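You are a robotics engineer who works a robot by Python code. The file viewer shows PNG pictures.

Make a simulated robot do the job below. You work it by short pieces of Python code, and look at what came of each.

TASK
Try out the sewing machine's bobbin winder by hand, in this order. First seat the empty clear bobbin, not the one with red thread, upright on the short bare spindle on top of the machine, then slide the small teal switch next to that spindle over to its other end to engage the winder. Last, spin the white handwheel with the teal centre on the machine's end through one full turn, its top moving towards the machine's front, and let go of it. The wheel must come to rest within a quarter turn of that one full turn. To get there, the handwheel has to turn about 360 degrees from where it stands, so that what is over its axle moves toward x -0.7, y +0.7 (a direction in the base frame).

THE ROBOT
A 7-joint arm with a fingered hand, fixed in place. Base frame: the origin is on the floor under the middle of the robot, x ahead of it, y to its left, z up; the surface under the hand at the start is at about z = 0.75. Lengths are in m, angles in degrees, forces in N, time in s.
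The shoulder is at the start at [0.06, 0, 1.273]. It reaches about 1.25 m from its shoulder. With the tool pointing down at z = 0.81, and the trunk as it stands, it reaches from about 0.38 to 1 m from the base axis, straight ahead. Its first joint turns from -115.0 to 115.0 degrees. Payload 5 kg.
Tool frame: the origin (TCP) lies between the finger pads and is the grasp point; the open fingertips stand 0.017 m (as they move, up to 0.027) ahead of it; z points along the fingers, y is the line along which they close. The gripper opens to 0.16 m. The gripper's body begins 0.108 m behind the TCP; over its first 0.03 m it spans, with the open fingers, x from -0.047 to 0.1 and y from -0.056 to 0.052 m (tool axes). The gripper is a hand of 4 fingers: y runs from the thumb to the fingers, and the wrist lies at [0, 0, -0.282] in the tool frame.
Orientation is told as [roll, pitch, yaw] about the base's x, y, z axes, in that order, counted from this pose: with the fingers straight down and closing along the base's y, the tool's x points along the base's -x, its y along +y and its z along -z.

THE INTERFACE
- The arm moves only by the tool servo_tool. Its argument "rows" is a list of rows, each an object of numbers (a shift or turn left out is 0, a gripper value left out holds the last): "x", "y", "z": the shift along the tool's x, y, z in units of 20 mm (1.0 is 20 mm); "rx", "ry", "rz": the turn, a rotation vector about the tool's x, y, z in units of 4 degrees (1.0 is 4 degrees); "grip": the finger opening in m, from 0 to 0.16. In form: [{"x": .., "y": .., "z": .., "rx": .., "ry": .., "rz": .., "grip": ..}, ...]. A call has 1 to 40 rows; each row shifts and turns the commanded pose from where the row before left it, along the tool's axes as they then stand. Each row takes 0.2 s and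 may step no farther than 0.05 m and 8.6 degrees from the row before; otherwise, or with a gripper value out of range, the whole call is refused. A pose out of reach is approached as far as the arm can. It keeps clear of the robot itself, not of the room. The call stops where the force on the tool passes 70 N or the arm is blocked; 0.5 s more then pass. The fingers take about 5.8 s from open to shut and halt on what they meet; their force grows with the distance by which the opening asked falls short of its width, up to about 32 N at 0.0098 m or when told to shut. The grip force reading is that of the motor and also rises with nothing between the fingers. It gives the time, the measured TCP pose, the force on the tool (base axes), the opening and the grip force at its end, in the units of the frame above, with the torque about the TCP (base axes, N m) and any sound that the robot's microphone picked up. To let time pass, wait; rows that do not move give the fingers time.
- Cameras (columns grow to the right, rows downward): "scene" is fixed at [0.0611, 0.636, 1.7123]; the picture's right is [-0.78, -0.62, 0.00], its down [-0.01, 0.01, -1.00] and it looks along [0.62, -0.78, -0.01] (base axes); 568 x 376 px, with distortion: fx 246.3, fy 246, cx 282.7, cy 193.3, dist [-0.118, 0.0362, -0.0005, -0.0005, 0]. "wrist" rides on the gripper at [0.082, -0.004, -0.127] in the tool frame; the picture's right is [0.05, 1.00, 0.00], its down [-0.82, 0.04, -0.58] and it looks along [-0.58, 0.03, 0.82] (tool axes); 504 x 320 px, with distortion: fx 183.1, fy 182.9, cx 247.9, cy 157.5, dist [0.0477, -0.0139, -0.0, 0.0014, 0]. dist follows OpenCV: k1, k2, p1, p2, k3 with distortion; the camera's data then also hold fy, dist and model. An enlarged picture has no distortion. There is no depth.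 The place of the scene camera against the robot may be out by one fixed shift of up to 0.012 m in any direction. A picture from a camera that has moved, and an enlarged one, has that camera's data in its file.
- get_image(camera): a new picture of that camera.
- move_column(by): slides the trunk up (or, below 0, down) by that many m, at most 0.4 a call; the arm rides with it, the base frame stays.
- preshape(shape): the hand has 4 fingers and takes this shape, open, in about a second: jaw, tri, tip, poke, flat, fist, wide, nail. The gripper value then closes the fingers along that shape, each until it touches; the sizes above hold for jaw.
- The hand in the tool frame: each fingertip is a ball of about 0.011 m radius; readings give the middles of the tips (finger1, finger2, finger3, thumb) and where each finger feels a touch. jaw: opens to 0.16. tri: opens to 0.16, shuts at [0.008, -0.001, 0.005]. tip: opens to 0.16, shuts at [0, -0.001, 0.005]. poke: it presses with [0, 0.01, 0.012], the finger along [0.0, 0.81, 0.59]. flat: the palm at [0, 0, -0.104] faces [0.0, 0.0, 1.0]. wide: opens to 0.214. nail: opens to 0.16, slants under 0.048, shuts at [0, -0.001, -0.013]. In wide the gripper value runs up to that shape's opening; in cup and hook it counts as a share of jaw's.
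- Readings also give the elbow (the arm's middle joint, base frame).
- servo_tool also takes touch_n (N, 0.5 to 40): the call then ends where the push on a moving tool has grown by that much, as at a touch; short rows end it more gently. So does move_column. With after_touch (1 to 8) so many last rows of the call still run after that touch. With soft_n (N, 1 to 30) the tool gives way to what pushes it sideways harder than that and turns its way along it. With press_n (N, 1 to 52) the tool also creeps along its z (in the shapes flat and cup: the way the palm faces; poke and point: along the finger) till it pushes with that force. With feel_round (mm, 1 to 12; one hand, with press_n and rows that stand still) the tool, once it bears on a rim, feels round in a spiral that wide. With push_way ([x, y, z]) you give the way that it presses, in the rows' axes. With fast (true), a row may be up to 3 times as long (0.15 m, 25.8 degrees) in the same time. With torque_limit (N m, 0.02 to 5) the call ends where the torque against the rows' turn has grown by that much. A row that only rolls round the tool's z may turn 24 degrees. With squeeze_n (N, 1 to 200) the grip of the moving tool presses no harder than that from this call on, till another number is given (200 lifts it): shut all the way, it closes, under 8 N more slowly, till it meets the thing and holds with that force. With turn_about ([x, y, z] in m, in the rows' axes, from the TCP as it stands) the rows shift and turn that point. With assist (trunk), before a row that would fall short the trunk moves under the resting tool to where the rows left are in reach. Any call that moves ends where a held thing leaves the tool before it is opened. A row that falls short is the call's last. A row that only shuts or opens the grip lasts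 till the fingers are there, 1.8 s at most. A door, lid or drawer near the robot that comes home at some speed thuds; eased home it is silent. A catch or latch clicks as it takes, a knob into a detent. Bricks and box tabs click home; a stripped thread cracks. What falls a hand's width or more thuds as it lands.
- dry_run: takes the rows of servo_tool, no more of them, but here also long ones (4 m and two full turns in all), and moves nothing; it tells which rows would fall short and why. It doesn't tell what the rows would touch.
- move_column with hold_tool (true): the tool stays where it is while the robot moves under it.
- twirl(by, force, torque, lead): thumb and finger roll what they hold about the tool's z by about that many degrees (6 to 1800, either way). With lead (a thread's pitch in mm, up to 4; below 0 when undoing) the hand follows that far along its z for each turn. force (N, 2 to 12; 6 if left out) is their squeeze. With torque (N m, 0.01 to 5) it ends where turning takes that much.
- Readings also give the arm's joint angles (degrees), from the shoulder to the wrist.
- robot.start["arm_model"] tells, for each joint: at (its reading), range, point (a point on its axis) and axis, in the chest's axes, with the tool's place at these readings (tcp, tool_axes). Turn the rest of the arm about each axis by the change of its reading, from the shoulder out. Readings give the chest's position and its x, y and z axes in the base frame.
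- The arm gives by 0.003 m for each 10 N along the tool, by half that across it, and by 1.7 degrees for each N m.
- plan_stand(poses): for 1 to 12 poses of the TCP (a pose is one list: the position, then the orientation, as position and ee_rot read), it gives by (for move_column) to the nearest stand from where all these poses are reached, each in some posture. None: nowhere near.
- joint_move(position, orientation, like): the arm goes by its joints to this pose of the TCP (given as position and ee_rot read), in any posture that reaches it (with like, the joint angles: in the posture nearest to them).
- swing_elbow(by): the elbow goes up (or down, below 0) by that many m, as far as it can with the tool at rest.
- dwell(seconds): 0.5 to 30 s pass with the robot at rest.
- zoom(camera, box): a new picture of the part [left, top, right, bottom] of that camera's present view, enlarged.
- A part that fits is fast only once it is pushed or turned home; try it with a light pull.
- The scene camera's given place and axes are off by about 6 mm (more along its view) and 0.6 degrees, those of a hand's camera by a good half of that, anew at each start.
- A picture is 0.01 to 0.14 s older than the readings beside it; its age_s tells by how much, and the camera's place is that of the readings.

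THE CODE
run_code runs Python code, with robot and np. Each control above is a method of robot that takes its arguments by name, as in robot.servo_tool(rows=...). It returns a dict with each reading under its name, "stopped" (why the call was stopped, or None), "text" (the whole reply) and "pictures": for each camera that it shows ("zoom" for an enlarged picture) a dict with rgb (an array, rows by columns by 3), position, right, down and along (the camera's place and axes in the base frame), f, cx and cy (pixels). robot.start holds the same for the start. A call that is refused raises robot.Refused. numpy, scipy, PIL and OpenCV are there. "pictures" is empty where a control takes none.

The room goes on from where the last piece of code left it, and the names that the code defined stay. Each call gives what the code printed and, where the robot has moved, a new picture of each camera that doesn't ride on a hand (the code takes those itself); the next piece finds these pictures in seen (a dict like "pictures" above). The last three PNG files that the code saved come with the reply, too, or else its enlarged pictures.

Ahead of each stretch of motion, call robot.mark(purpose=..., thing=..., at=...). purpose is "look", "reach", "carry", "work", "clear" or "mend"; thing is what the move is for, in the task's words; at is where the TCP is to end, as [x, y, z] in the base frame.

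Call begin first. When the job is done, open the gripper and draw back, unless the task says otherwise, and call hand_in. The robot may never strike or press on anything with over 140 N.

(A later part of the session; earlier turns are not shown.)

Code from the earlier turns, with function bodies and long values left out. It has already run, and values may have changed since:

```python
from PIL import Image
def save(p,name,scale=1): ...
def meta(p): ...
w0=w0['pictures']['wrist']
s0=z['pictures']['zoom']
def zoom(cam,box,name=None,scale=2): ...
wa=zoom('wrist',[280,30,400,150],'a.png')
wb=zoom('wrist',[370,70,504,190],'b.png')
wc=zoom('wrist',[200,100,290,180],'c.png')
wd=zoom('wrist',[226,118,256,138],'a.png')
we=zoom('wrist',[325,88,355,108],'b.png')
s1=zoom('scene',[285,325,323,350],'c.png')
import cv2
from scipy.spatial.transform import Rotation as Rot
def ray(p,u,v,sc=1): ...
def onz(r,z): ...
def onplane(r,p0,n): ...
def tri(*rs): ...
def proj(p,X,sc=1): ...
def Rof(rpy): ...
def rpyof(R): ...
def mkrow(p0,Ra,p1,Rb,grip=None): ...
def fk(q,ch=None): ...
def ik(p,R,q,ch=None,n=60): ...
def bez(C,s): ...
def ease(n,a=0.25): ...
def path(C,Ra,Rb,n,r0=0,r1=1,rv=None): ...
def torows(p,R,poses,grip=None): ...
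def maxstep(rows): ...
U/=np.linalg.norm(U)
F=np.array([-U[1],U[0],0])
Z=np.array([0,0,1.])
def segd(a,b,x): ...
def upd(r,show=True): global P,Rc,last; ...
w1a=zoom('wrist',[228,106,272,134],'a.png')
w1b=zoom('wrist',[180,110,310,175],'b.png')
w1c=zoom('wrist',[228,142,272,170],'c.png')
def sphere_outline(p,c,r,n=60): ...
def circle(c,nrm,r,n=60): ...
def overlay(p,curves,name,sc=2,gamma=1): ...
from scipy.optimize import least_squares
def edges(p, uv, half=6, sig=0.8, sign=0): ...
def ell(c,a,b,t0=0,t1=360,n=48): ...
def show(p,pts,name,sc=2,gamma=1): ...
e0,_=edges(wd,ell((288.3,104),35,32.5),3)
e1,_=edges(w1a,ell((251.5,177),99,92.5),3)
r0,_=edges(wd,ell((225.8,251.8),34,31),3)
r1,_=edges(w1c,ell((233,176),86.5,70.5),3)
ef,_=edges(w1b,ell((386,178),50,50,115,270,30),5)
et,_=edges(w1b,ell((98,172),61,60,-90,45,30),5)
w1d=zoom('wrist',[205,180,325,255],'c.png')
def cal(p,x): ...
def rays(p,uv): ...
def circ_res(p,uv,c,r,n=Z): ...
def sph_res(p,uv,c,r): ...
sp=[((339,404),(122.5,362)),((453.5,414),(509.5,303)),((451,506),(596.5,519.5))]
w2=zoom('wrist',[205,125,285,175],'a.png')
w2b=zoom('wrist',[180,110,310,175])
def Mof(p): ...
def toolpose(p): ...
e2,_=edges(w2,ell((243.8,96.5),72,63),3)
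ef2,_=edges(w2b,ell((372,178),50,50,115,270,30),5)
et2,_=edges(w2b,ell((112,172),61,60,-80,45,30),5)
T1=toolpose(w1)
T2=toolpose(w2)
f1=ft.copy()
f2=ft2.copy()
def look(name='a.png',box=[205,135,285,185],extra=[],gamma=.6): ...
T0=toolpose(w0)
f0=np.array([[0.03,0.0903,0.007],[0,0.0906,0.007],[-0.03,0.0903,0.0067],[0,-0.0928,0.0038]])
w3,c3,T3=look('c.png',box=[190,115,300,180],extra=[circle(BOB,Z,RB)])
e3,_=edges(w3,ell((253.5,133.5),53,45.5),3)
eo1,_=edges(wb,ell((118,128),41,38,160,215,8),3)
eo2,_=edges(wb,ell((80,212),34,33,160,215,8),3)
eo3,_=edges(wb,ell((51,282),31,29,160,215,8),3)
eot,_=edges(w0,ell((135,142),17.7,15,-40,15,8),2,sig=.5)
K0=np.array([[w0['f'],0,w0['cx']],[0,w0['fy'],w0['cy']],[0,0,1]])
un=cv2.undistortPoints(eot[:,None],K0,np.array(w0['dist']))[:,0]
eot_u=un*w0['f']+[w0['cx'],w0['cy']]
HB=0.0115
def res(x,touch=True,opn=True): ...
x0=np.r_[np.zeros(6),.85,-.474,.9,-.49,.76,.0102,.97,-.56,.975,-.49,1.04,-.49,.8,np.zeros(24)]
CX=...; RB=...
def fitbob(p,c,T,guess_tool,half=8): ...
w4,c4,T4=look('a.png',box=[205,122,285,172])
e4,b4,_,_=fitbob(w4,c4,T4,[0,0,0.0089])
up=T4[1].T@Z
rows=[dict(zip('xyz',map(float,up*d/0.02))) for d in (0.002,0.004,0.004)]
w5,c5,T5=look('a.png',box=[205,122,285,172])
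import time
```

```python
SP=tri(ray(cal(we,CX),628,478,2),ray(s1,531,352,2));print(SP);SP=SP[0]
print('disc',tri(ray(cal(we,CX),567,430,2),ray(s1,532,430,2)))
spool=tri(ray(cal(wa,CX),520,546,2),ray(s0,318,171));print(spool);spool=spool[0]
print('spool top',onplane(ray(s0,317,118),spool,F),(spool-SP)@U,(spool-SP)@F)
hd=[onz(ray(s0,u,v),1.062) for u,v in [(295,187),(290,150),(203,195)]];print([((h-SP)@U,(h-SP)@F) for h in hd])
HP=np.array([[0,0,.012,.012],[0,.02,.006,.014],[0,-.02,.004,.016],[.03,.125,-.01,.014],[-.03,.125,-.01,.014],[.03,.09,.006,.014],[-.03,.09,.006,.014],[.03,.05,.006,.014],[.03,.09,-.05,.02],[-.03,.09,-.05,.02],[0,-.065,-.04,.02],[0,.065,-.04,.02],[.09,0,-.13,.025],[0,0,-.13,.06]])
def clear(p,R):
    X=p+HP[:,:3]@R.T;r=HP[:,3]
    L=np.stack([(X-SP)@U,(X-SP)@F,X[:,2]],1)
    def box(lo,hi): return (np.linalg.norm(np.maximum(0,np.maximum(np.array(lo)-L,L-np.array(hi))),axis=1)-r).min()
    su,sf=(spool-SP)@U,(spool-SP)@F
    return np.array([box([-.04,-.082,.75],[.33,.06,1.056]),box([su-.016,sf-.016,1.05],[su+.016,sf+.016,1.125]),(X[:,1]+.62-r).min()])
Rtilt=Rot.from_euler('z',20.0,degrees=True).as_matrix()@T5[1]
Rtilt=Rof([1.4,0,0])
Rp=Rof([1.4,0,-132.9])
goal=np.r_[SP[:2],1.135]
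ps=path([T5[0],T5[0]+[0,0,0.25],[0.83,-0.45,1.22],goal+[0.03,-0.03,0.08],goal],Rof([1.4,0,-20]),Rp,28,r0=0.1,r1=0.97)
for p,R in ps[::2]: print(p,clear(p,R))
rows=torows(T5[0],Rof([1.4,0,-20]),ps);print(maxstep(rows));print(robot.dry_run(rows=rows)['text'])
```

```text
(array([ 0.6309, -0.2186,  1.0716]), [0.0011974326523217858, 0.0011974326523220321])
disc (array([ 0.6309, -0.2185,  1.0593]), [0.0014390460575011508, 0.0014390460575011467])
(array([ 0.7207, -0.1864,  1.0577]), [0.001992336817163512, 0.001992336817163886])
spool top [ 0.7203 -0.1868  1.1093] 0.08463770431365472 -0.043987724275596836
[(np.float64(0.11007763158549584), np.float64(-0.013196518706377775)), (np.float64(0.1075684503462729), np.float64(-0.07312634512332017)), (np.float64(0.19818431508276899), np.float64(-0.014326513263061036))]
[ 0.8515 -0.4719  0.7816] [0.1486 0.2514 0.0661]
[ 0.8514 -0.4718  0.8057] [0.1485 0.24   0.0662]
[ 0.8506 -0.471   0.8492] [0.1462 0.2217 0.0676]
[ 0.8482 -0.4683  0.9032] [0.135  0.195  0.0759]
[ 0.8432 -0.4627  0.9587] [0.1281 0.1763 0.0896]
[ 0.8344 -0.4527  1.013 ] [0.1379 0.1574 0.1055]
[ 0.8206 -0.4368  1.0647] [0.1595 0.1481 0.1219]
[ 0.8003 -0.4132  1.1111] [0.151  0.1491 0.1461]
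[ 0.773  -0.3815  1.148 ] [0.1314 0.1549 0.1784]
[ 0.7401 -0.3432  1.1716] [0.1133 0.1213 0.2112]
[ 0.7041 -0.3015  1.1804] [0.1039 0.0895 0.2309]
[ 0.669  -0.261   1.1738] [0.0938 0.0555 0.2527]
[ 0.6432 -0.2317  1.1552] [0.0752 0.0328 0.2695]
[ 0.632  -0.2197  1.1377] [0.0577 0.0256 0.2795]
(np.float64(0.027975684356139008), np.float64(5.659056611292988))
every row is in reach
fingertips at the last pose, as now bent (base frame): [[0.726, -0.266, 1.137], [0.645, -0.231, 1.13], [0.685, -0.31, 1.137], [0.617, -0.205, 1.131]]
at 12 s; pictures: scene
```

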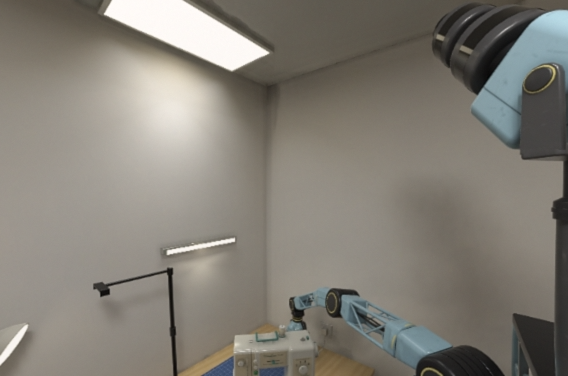

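```python
goal=np.r_[SP[:2],1.123]
ps=path([T5[0],T5[0]+[0,0,0.25],[0.82,-0.44,1.20],goal+[0.03,-0.03,0.08],goal],Rof([1.4,0,-20]),Rp,27,r0=0.1,r1=0.97)
print(np.min([clear(p,R) for p,R in ps],0))
rows=torows(T5[0],Rof([1.4,0,-20]),ps);print(maxstep(rows))
robot.mark(purpose='carry',thing='empty clear bobbin',at=[0.631,-0.219,1.079])
upd(robot.servo_tool(rows=rows))
w6f=robot.get_image(camera='wrist')['pictures']['wrist'];save(w6f,'a.png',2)
w6,c6,T6=look('b.png',box=[200,105,296,166],gamma=1)
s6=zoom('scene',[280,318,328,350],'c.png')
```

```text
[0.043  0.0247 0.0661]
(np.float64(0.028334840618621487), np.float64(5.868064304708794))
t: 17.8
position: [0.6312, -0.2193, 1.1232]
ee_rot: [1.2, -0.2, -133.1]
contact_force: [-0.7, -0.5, -0.4]
wrist_torque: [0.05, 0.02, -0.02]
finger_gap: 0.0154
gripper_force: 5.4
shape: tip
fingertips: [[0.0298, 0.101, 0.0007], [0.0005, 0.0176, 0.0058], [-0.0294, 0.1009, 0.0021], [-0.0005, -0.0199, 0.0042]]
touch: [-, [-0.0006, 0.0099, 0.0081], -, [0.0012, -0.0107, 0.008]]
joint angles: [11.5, 25.9, -11.4, 110.3, 6.4, 43.4, 16.7]
elbow: [0.308, -0.0583, 1.706]
joints allow a turn about the tool's z of: [200.0, -250.0]
trunk travel left (down, up): [-0.628, 0.362]
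chest position: [-0.0007, -0.0008, 1.2719]
chest axes: [[1.0, 0.0, 0.0], [0.0, 1.0, -0.0001], [0.0, 0.0001, 1.0]]
tool [ 0.6298 -0.2194  1.1231] [   1.3148   -0.0938 -132.9772]
at 18 s; pictures: scene, a.png, b.png, c.png
```

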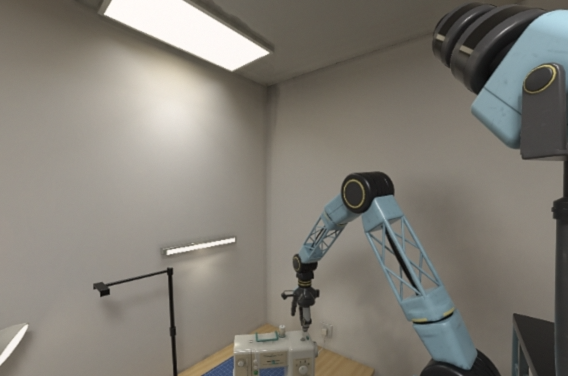

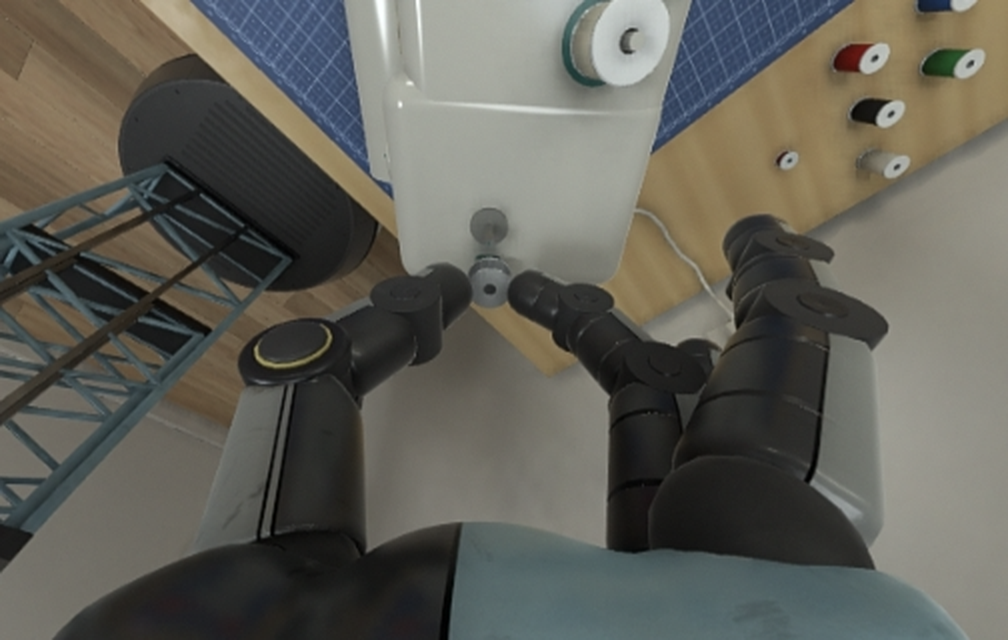

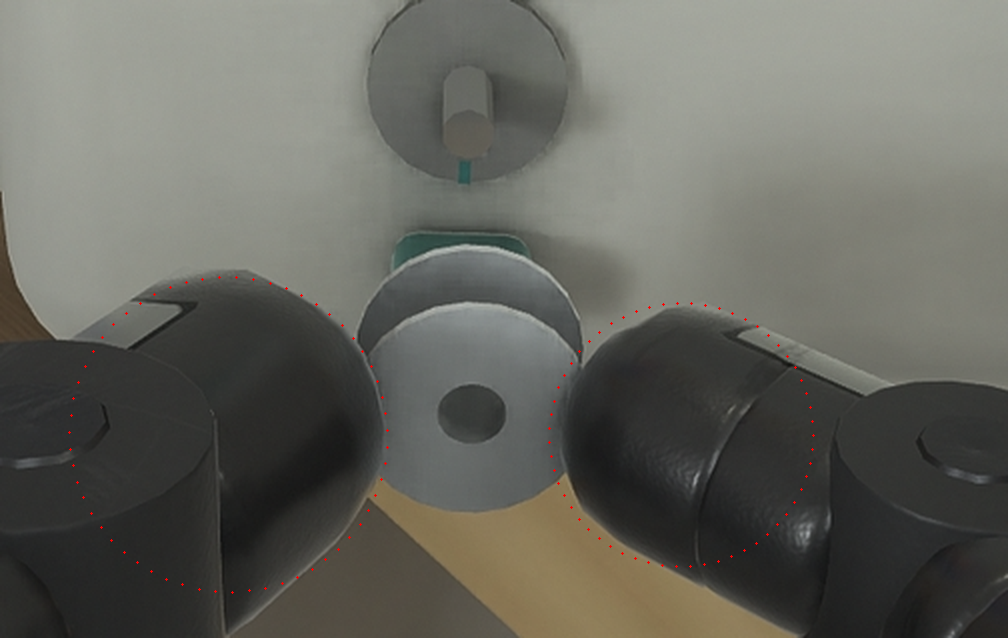

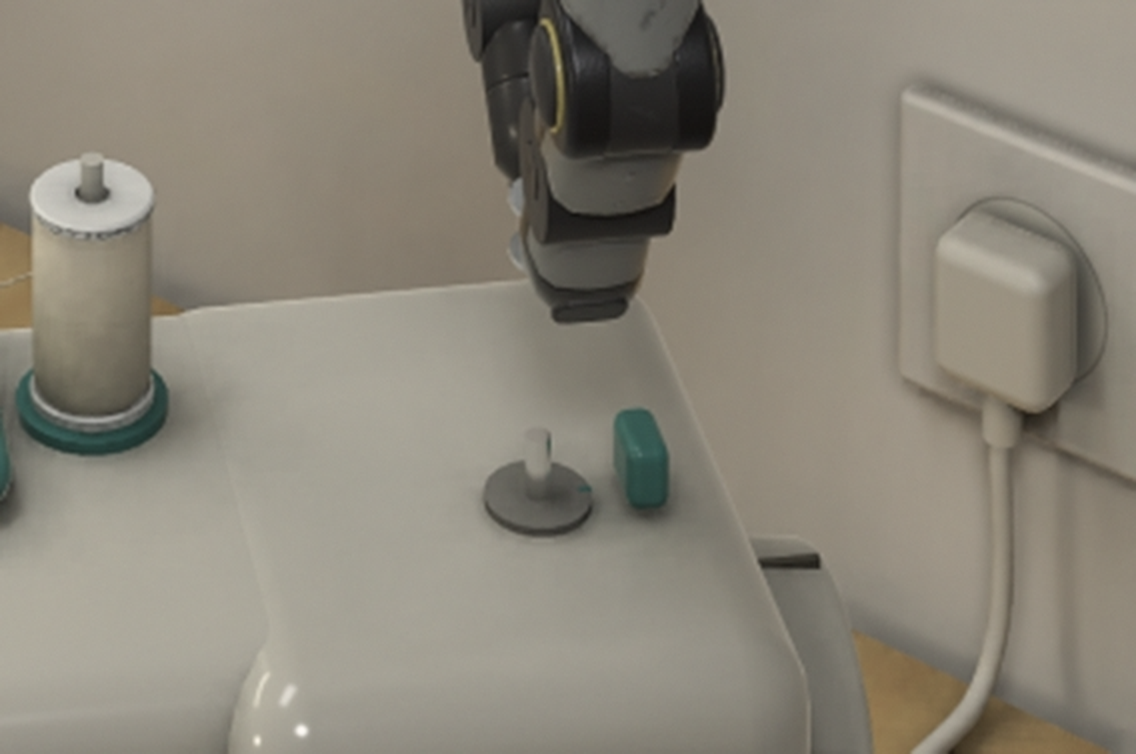

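```python
w6a=zoom('wrist',[224,99,266,126],'a.png')
w6b=zoom('wrist',[220,126,270,157],'b.png')
s6a=zoom('scene',[292,322,322,344],'c.png')
print(meta(w6a),meta(w6b),meta(s6a))
```

```text
{'position': array([ 0.6809, -0.1541,  1.2502]), 'right': array([ 0.765 , -0.6438,  0.0215]), 'down': array([-0.5344, -0.6157,  0.5791]), 'along': array([-0.3595, -0.4545, -0.815 ]), 'f': 2175.9, 'cx': 286.6, 'cy': 692.9, 'age_s': 0.046} {'position': array([ 0.6809, -0.1541,  1.2502]), 'right': array([ 0.765 , -0.6438,  0.0215]), 'down': array([-0.5344, -0.6157,  0.5791]), 'along': array([-0.3595, -0.4545, -0.815 ]), 'f': 1848.2, 'cx': 281.3, 'cy': 320.6, 'age_s': 0.046} {'position': array([0.0611, 0.636 , 1.7123]), 'right': array([-0.782 , -0.6233,  0.    ]), 'down': array([-0.0084,  0.0105, -0.9999]), 'along': array([ 0.6233, -0.7819, -0.0134]), 'f': 3457.8, 'cx': -73.5, 'cy': -1857.3, 'age_s': 0.092}
at 18 s; pictures: a.png, b.png, c.png
```

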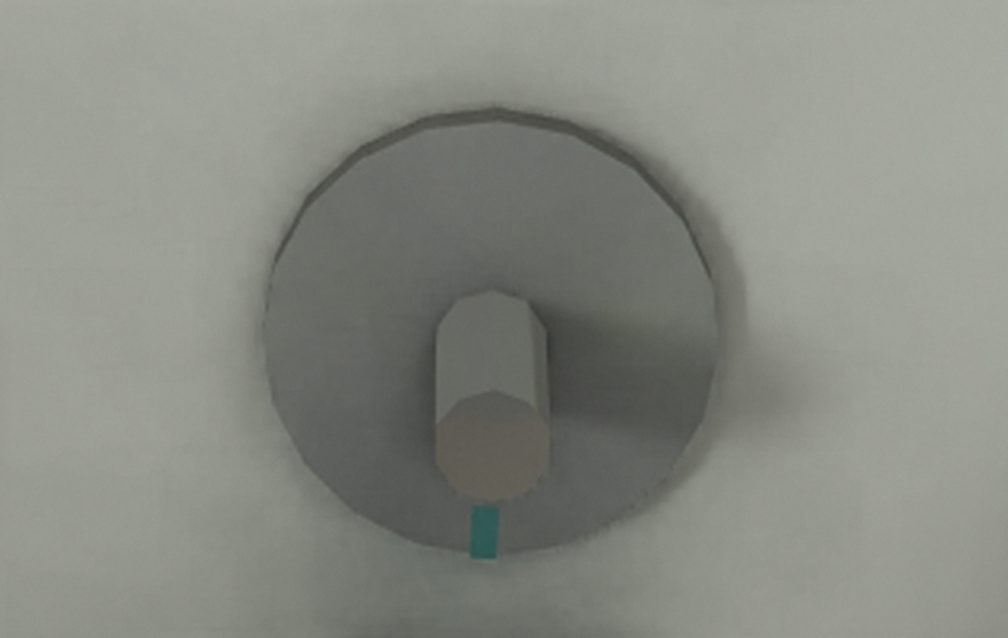

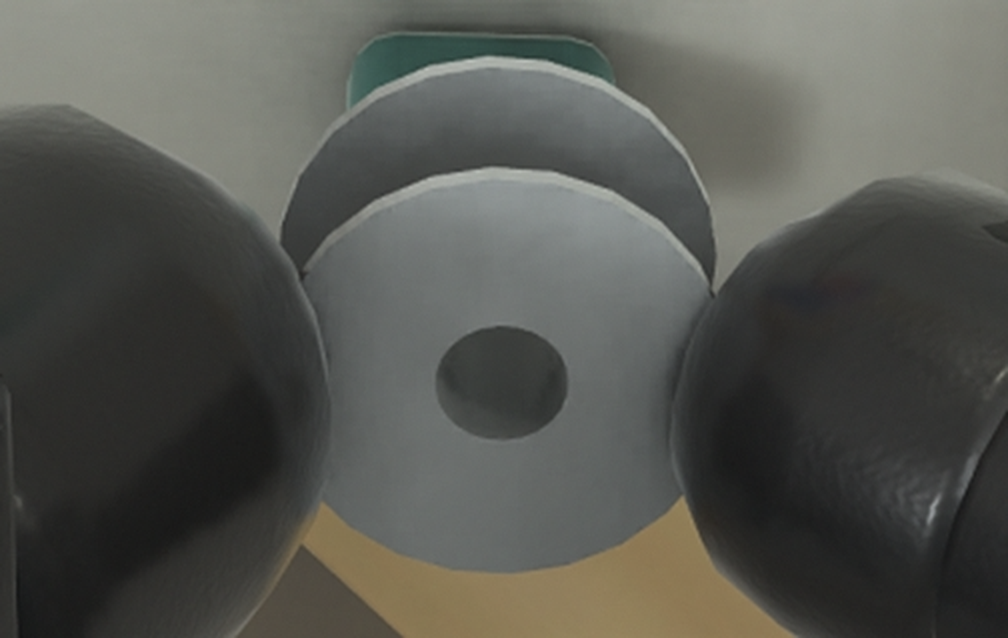

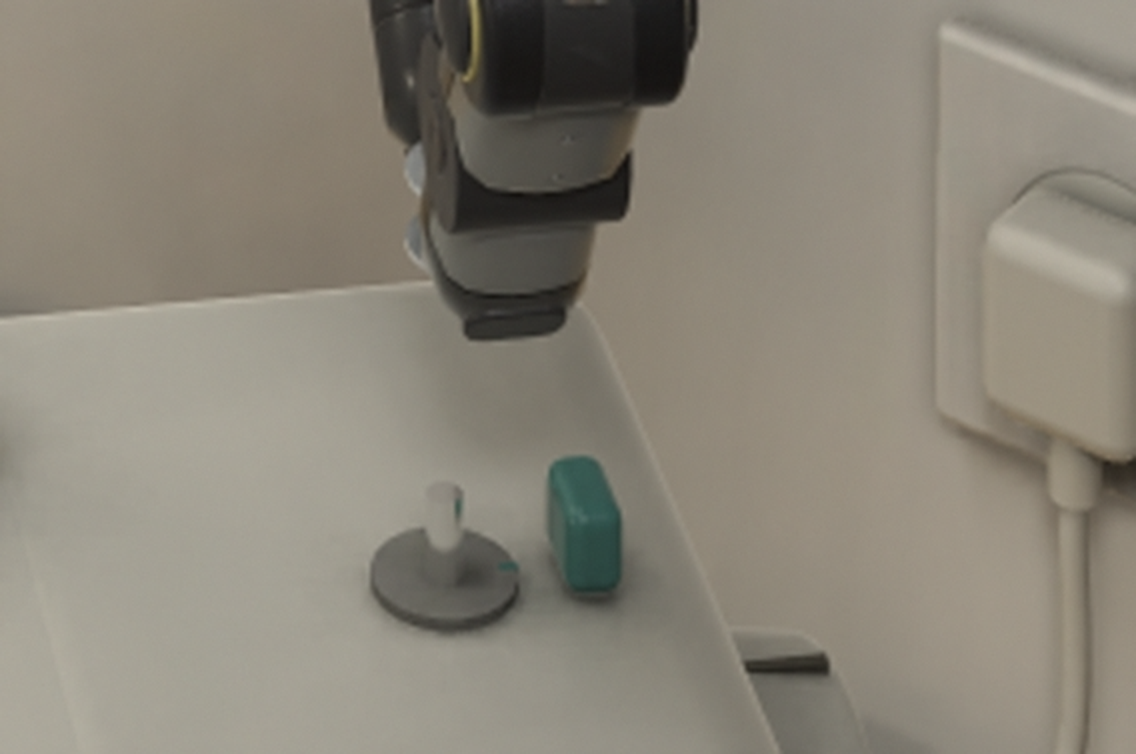

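```python
c6b=cal(w6b,CX);c6a=cal(w6a,CX)
eh,_=edges(w6b,ell((250.5,190.5),33,28.5),3)
eft,_=edges(w6b,ell((250.5,188),114,98,40,140,24),4)
ent,_=edges(w6b,ell((250,182),114,98.5,215,325,24),3,sign=-1)   # lower edge of the top flange's rim
enb,_=edges(w6b,ell((249,124),108,96,240,300,16),3,sign=-1)
enb2,_=edges(w6b,ell((249,124),108.5,96,180,200,6),3);enb3,_=edges(w6b,ell((249,124),108.5,96,345,365,6),3)
show(w6b,[eh,eft,ent,enb,enb2,enb3],'a.png')
def bres(x):
    b=x[:3];n=np.r_[x[3:5],1];n/=np.linalg.norm(n)
    return np.concatenate([circ_res(c6b,eh,b,x[5],n)*1e4,circ_res(c6b,eft,b,RB,n)*1e4,circ_res(c6b,ent,b-n*x[6],RB,n)*1e4,circ_res(c6b,np.vstack([enb,enb2,enb3]),b-n*x[7],RB,n)*1e4,[(x[7]-0.0116)/0.0002]])
s=least_squares(bres,np.r_[T6[0]+T6[1]@[0,0,0.009],0,0,0.003,0.001,0.0115],x_scale=0.001,loss='soft_l1')
b6=s.x[:3];n6=np.r_[s.x[3:5],1];n6/=np.linalg.norm(n6);HB=s.x[7];bb6=b6-n6*HB
print(s.cost,'top',b6,'tool',T6[1].T@(b6-T6[0]),'tilt',np.degrees(s.x[3:5]),s.x[5:]*1000,'bottom',bb6)
bbt=T6[1].T@(bb6-T6[0]);btt=T6[1].T@(b6-T6[0]);print(bbt)
# scene: shift camera so that bobbin's left edges match
def leftmost(p,c,n):
    uv=proj(p,circle(c,n,RB,720),2);return uv[uv[:,0].argmin()]
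def sres(x):
    p=cal(s6a,np.r_[x,0,0,0,0])
    return np.r_[leftmost(p,b6-n6*0.0005,n6)-[404.5,170],leftmost(p,bb6+n6*0.0005,n6)-[404,243]]
ss=least_squares(sres,[0,0],x_scale=0.001,diff_step=None);print(ss.x,ss.fun);SX=np.r_[ss.x,0,0,0,0]
sc=cal(s6a,SX)
st=tri(ray(c6a,493,446.5,2),ray(sc,443.5,492,2));dc=tri(ray(c6a,491.5,343,2),ray(sc,445,574,2))
print(st,dc)
for z in (1.057,1.059,1.061):
    print(z,onz(ray(c6a,491.5,343,2),z),'dia',np.linalg.norm(onz(ray(c6a,264,335,2),z)-onz(ray(c6a,719,345,2),z)),'spindle',np.linalg.norm(onz(ray(c6a,435,446,2),z+.012)-onz(ray(c6a,551,446,2),z+.012)))
d=st[0]-bb6;print('offset U,F,Z',d@U,d@F,d[2]);d=dc[0]-bb6;print('offset U,F,Z',d@U,d@F,d[2])
print('wrist-wrist',tri(ray(c6a,493,446.5,2),ray(cal(we,CX),628,478,2)),tri(ray(c6a,491.5,343,2),ray(cal(we,CX),567,430,2)))
```

```text
6.860679152692808 top [ 0.6293 -0.2204  1.113 ] tool [-0.001   0.0001  0.0101] tilt [0.7151 0.063 ] [ 2.9558  1.1019 11.8116] bottom [ 0.6292 -0.2204  1.1012]
[-0.0011 -0.0003  0.0219]
[-0.0029  0.006 ] [-0.6094  0.4337  0.6095 -0.4337]
(array([ 0.6322, -0.2168,  1.0651]), [0.00013799715879489883, 0.00013799715879474976]) (array([ 0.6321, -0.2169,  1.0527]), [0.00023591567711842042, 0.00023591567711853936])
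1.057 [ 0.6334 -0.2153  1.057 ] dia 0.021586122381592517 spindle 0.005244799392027426
1.059 [ 0.6339 -0.2147  1.059 ] dia 0.021366534052847923 spindle 0.005187977649804309
1.061 [ 0.6345 -0.2141  1.061 ] dia 0.021146945724103243 spindle 0.005131155907581192
offset U,F,Z 0.004747607766527163 0.00022913876612557887 -0.03609241855007883
offset U,F,Z 0.004602739560230003 0.00026064203052731316 -0.04846396950867904
wrist-wrist (array([ 0.6332, -0.2158,  1.0678]), [0.00013633343201502609, 0.00013633343201505723]) (array([ 0.6333, -0.2158,  1.0558]), [0.0002102606888175166, 0.0002102606888175388])
at 18 s; pictures: a.png
```

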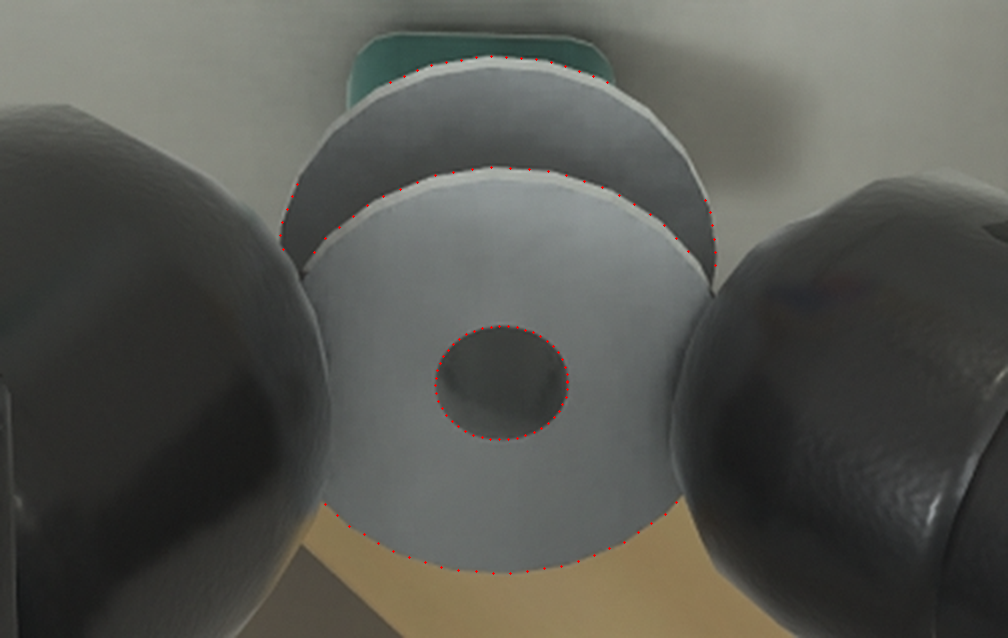

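```python
def moveby(d,R,n,C=None,grip=None,**kw):
    d=np.array(d);C=[np.zeros(3),d] if C is None else C
    return upd(robot.servo_tool(rows=torows(np.zeros(3),R,path(C,R,R,n),grip),**kw))
d=0.0047*U+0.0002*F-0.032*Z
moveby(d,Rp,5,C=[np.zeros(3),d+0.016*Z,d])
w7=zoom('wrist',[214,113,276,152],'a.png');T7=toolpose(w7);print(T7[0],rpyof(T7[1]))
s7=zoom('scene',[292,322,322,344],'c.png')
```

```text
t: 19.2
position: [0.634, -0.2155, 1.0914]
ee_rot: [1.2, -0.2, -133.1]
contact_force: [-0.3, -0.1, -0.1]
wrist_torque: [0.02, 0.03, -0.01]
finger_gap: 0.0154
gripper_force: 4.4
shape: tip
fingertips: [[0.0298, 0.101, 0.0007], [0.0005, 0.0176, 0.0058], [-0.0294, 0.1009, 0.0021], [-0.0005, -0.0199, 0.0042]]
touch: [-, [-0.0002, 0.01, 0.0074], -, [0.0016, -0.0098, 0.0079]]
joint angles: [11.6, 28.5, -10.9, 111.0, 7.1, 40.2, 16.5]
elbow: [0.328, -0.063, 1.6897]
joints allow a turn about the tool's z of: [200.0, -250.0]
trunk travel left (down, up): [-0.628, 0.362]
chest position: [-0.0006, -0.0008, 1.2719]
chest axes: [[1.0, 0.0, -0.0001], [0.0, 1.0, 0.0], [0.0001, 0.0, 1.0]]
[ 0.6345 -0.217   1.0914] [   1.1795   -0.1665 -132.9602]
at 19 s; pictures: scene, a.png, c.png
```

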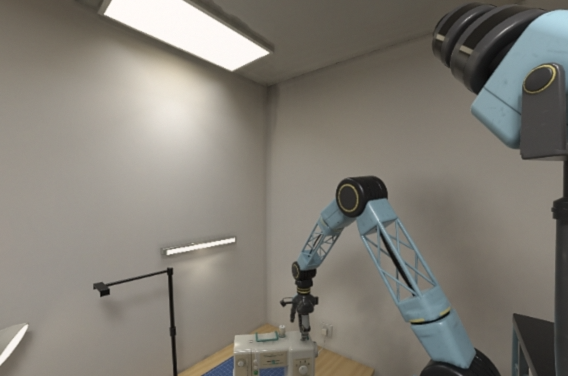

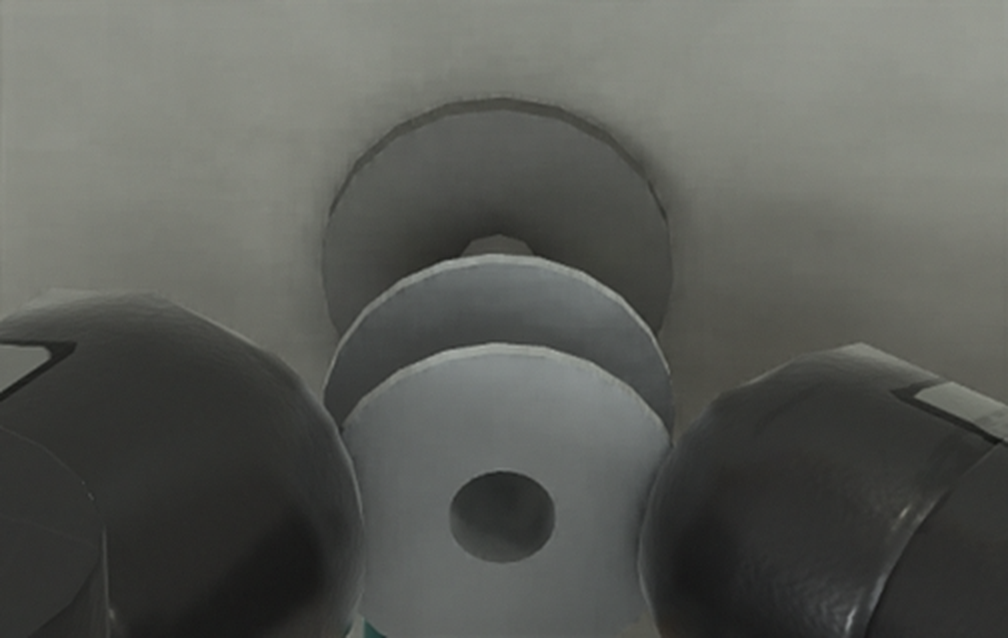

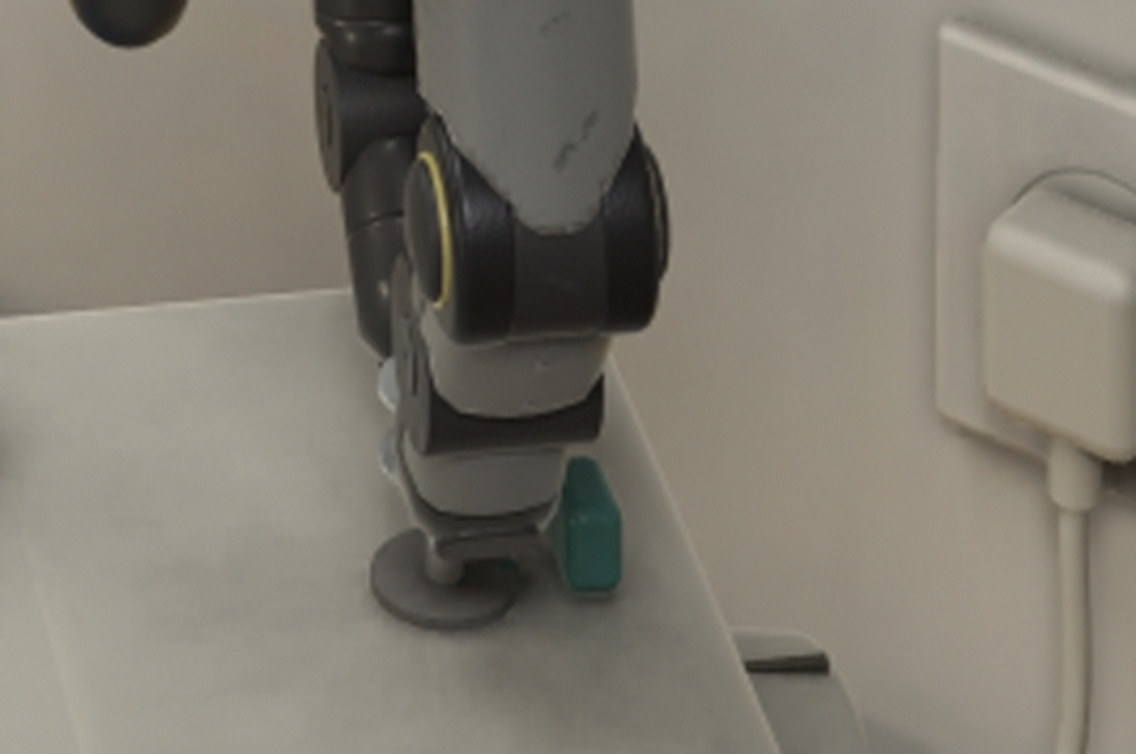

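```python
c7=cal(w7,CX)
bb7=T7[0]+T7[1]@bbt;bt7=T7[0]+T7[1]@btt;n7=(bt7-bb7)/np.linalg.norm(bt7-bb7)
print('pred hole',proj(c7,bt7,2))
def sres(x):
    p=cal(s7,np.r_[x,0,0,0,0])
    return np.r_[leftmost(p,bt7-n7*0.0005,n7)-[378,386],leftmost(p,bb7+n7*0.0005,n7)-[378,458]]
ss=least_squares(sres,[0,0],x_scale=0.001);print(ss.x,ss.fun);sc7=cal(s7,np.r_[ss.x,0,0,0,0])
# disc: use spindle base near vertex (499,234.5), and disc edges
ed,_=edges(w7,ell((249,134),88,81,175,195,6),3);ed2,_=edges(w7,ell((249,134),88,81,350,370,6),3)
ed3,_=edges(w7,ell((249,136.5),88,82,240,300,12),2,sign=-1)
E=np.vstack([ed,ed2,ed3]);show(w7,[E],'a.png')
ed6=np.vstack([edges(w6a,ell((245.5,168),113.5,108,100,185,14),3)[0],edges(w6a,ell((245.5,168),113.5,108,0,80,14),3)[0],edges(w6a,ell((245.5,168),113.5,108,240,300,12),2,sign=-1)[0]])
for Rd in (0.0108,0.0109,0.011):
    c=least_squares(lambda c:circ_res(c7,E,c,Rd)*1e4,dc[0],x_scale=.001,loss='soft_l1').x
    c_6=least_squares(lambda c:circ_res(c6a,ed6,c,Rd)*1e4,dc[0],x_scale=.001,loss='soft_l1').x
    d=c-bb7;print(Rd,c,c_6,'off',d@U,d@F,d[2],'scene',proj(sc7,c,2))
o=c7['position'];r_=(o,(c-o)/np.linalg.norm(c-o))
dc7=tri(r_,ray(sc7,445,574,2));d=dc7[0]-bb7;print(dc7,'off',d@U,d@F,d[2])
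Image.fromarray(s7['rgb'][170:325,170:270]).resize((800,1240),Image.BICUBIC).save('b.png')
```

```text
pred hole [[502.1416 517.2368]]
[-0.0042  0.0047] [-0.4238 -0.0556  0.4238  0.0556]
0.0108 [ 0.6354 -0.2159  1.0571] [ 0.6332 -0.2155  1.0567] off 0.002621465040175134 0.00027158612337445387 -0.012396690291172296 scene [[430.2333 548.6512]]
0.0109 [ 0.6349 -0.2165  1.0556] [ 0.6328 -0.2161  1.0548] off 0.0018386271176753343 0.0002409640942007559 -0.013922441159773369 scene [[435.2911 558.1596]]
0.011 [ 0.6344 -0.2171  1.054 ] [ 0.6323 -0.2166  1.053 ] off 0.0010557856224290253 0.00021034164679740018 -0.015448199167465981 scene [[440.3473 567.665 ]]
(array([ 0.634 , -0.2176,  1.053 ]), [7.779938026726221e-05, 7.779938026690417e-05]) off 0.0004522707764575653 0.0001827921257578404 -0.01645461227084022
at 19 s; pictures: a.png, b.png
```

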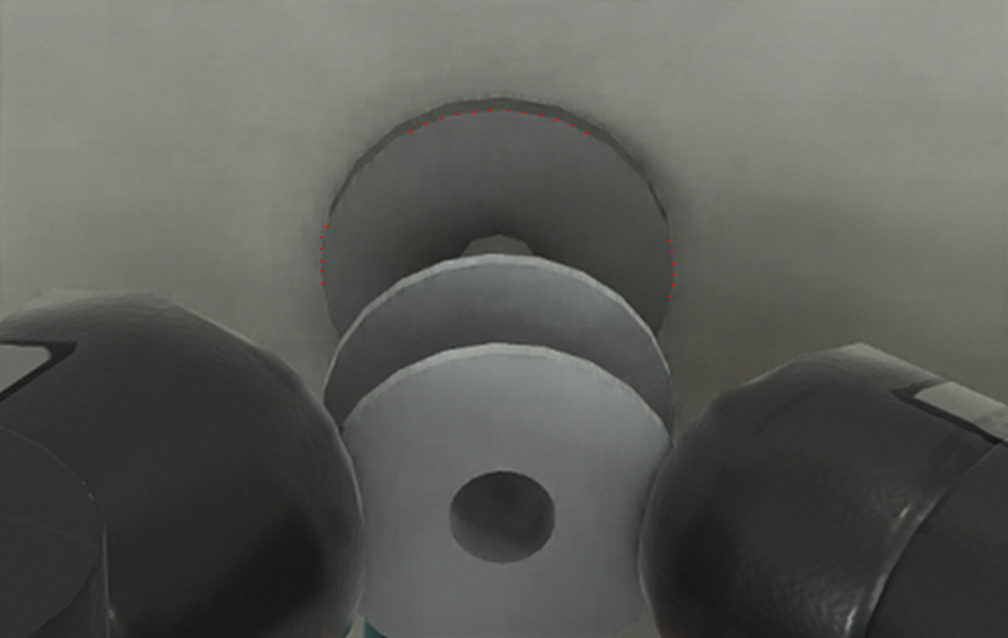

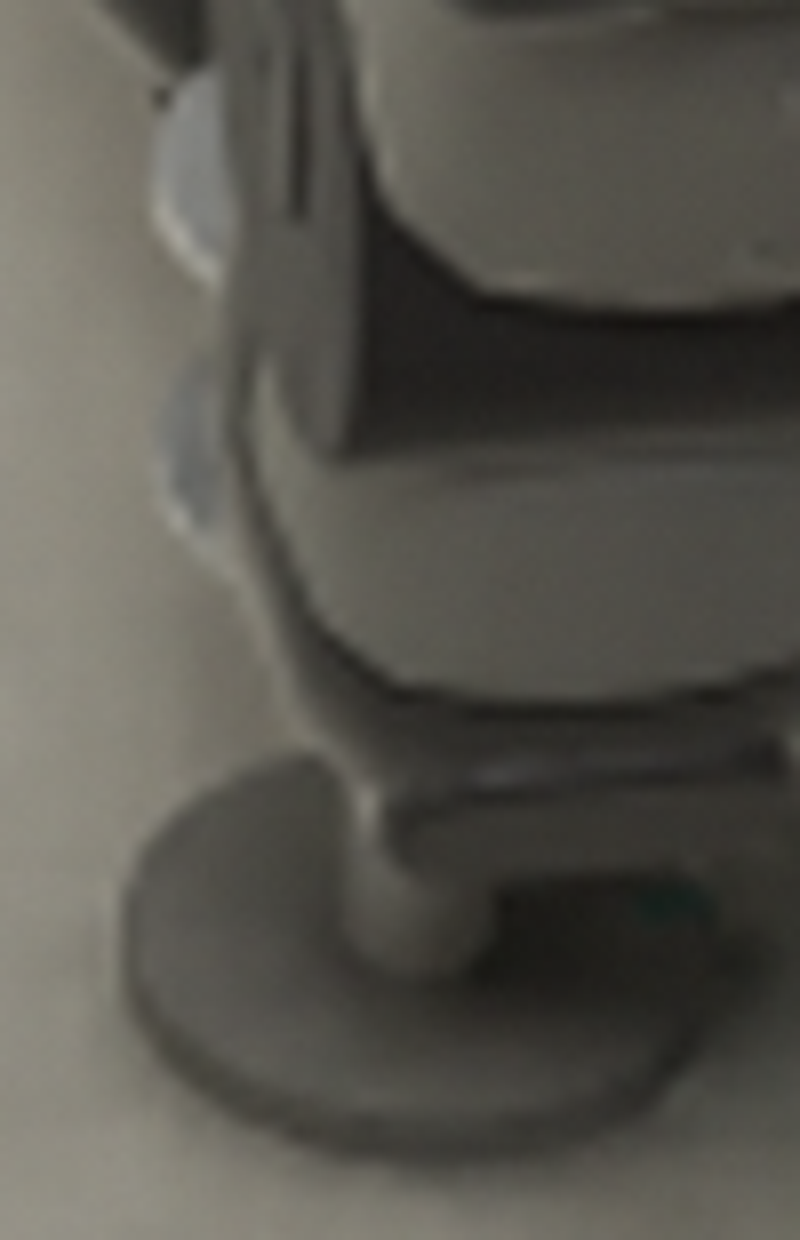

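```python
def rowsb(ds,R,grip=None):
    out=[]
    for d in ds:
        r=dict(zip('xyz',map(float,R.T@np.array(d)/0.02)))
        if grip is not None:r['grip']=grip
        out.append(r)
    return out
robot.mark(purpose='carry',thing='empty clear bobbin onto the spindle',at=[0.634,-0.216,1.075])
ds=[0.00045*U+0.0002*F-0.002*Z]+[-0.001*Z]*4+[-0.002*Z]*4+[-0.001*Z]*3+[-0.0005*Z]
upd(robot.servo_tool(rows=rowsb(ds,Rp),touch_n=2))
w8=zoom('wrist',[214,118,276,157],'a.png');T8=toolpose(w8);print(T8[0],rpyof(T8[1]))
s8=zoom('scene',[292,322,322,344],'c.png')
```

```text
t: 21.7
position: [0.6358, -0.2148, 1.0794]
ee_rot: [1.2, -0.2, -133.1]
contact_force: [-0.3, -0.5, 2.7]
wrist_torque: [0.03, -0.01, -0.01]
finger_gap: 0.013
gripper_force: 4.6
shape: tip
fingertips: [[0.0298, 0.101, 0.0007], [0.0003, 0.0115, 0.0039], [-0.0294, 0.1009, 0.0021], [0.0001, -0.016, 0.0034]]
touch: [-, [0.0001, 0.0081, 0.0129], -, [0.0, -0.0109, 0.0128]]
joint angles: [11.7, 29.5, -10.7, 111.1, 7.4, 38.9, 16.4]
elbow: [0.3356, -0.0652, 1.6823]
joints allow a turn about the tool's z of: [200.0, -250.0]
trunk travel left (down, up): [-0.628, 0.362]
chest position: [-0.0006, -0.0008, 1.2719]
chest axes: [[1.0, 0.0, -0.0001], [0.0, 1.0, 0.0], [0.0001, 0.0, 1.0]]
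stopped in row 10: the force on the tool changed by as much as was asked; the commanded pose now lies on the row's line, as far along as the tool got
[ 0.6344 -0.2158  1.0794] [   1.2647   -0.0676 -133.0544]
at 22 s; pictures: scene, a.png, c.png
```

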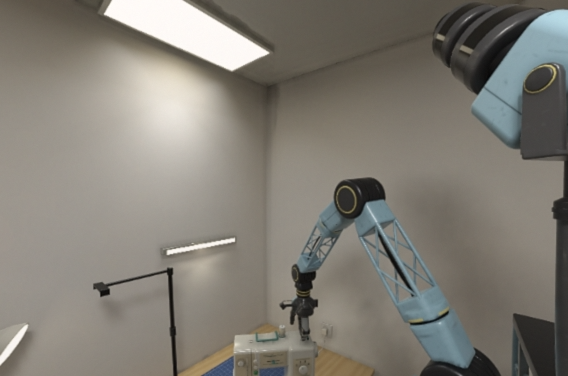

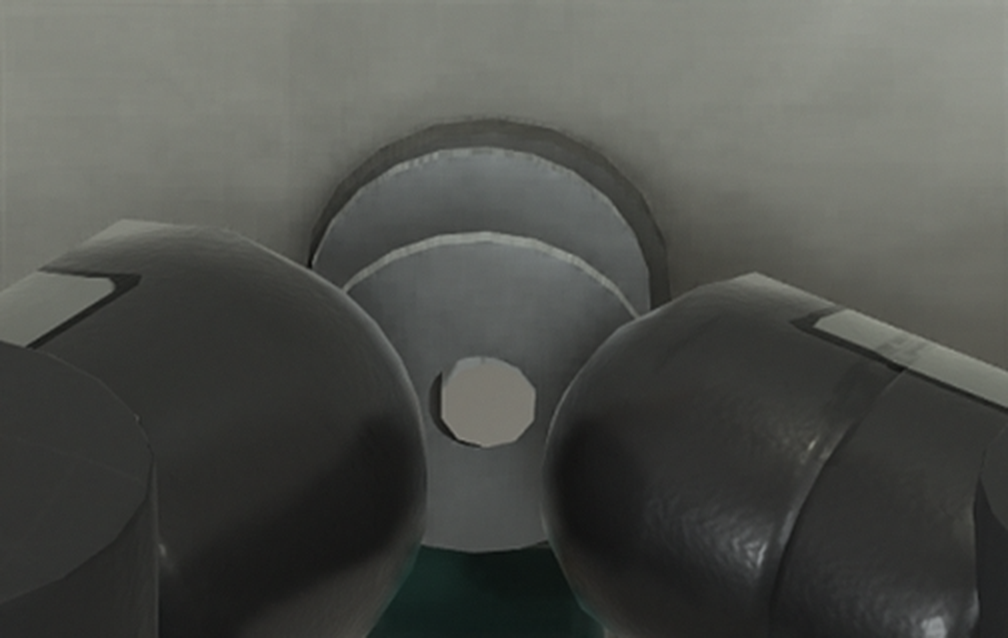

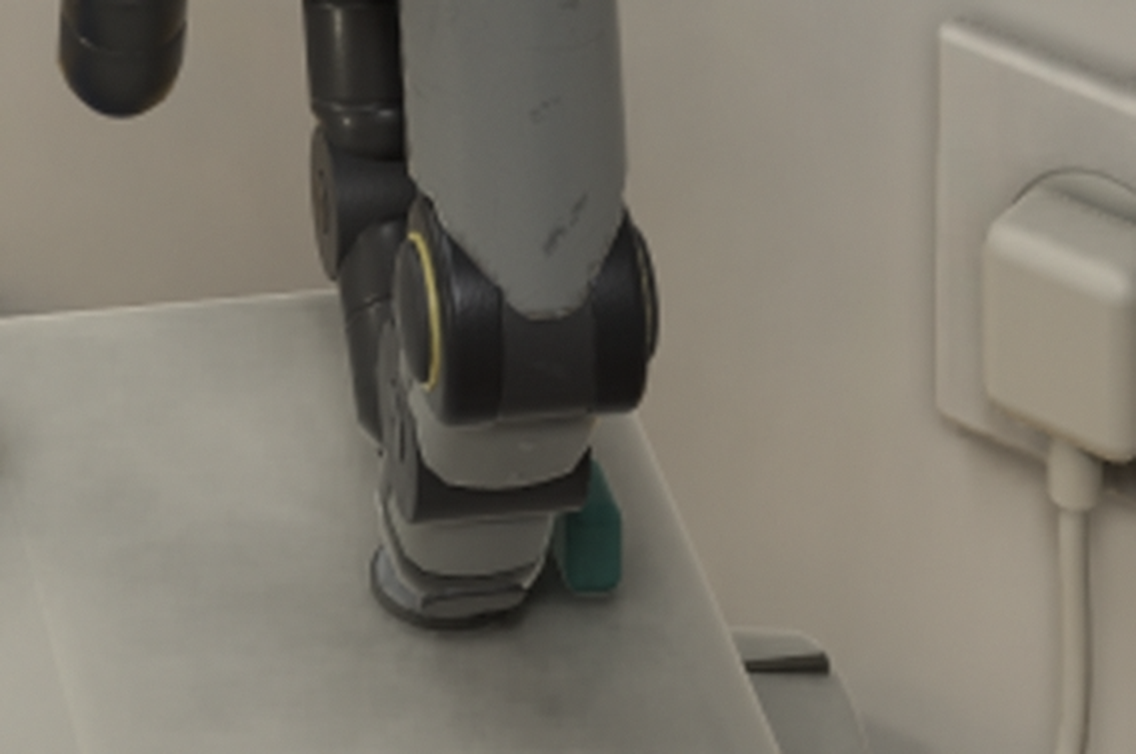

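```python
robot.mark(purpose='clear',thing='empty clear bobbin',at=[0.634,-0.216,1.081])
upd(robot.servo_tool(rows=rowsb([0.0003*Z]*4,Rp,0.034)))
w9=zoom('wrist',[205,122,285,175],'a.png');T9=toolpose(w9);print(T9[0],rpyof(T9[1]))
w9f=robot.get_image(camera='wrist')['pictures']['wrist'];save(w9f,'b.png',2)
s9=zoom('scene',[292,322,322,344],'c.png')
```

```text
t: 23.3
position: [0.6346, -0.2158, 1.0803]
ee_rot: [1.2, -0.2, -133.1]
contact_force: [0.5, 0.0, -0.1]
wrist_torque: [0.01, 0.02, 0.0]
finger_gap: 0.0338
gripper_force: 0.1
shape: tip
fingertips: [[0.0305, 0.1247, -0.015], [0.0002, 0.027, 0.0064], [-0.0302, 0.1252, -0.0147], [0.0003, -0.0304, 0.0039]]
joint angles: [11.7, 29.4, -10.7, 111.1, 7.4, 39.1, 16.4]
elbow: [0.3341, -0.0656, 1.6866]
joints allow a turn about the tool's z of: [200.0, -250.0]
trunk travel left (down, up): [-0.628, 0.362]
chest position: [-0.0005, -0.0008, 1.2719]
chest axes: [[1.0, 0.0, -0.0001], [0.0, 1.0, 0.0], [0.0001, 0.0, 1.0]]
[ 0.6339 -0.2162  1.0806] [   1.277    -0.1159 -133.0159]
at 23 s; pictures: scene, a.png, b.png, c.png
```

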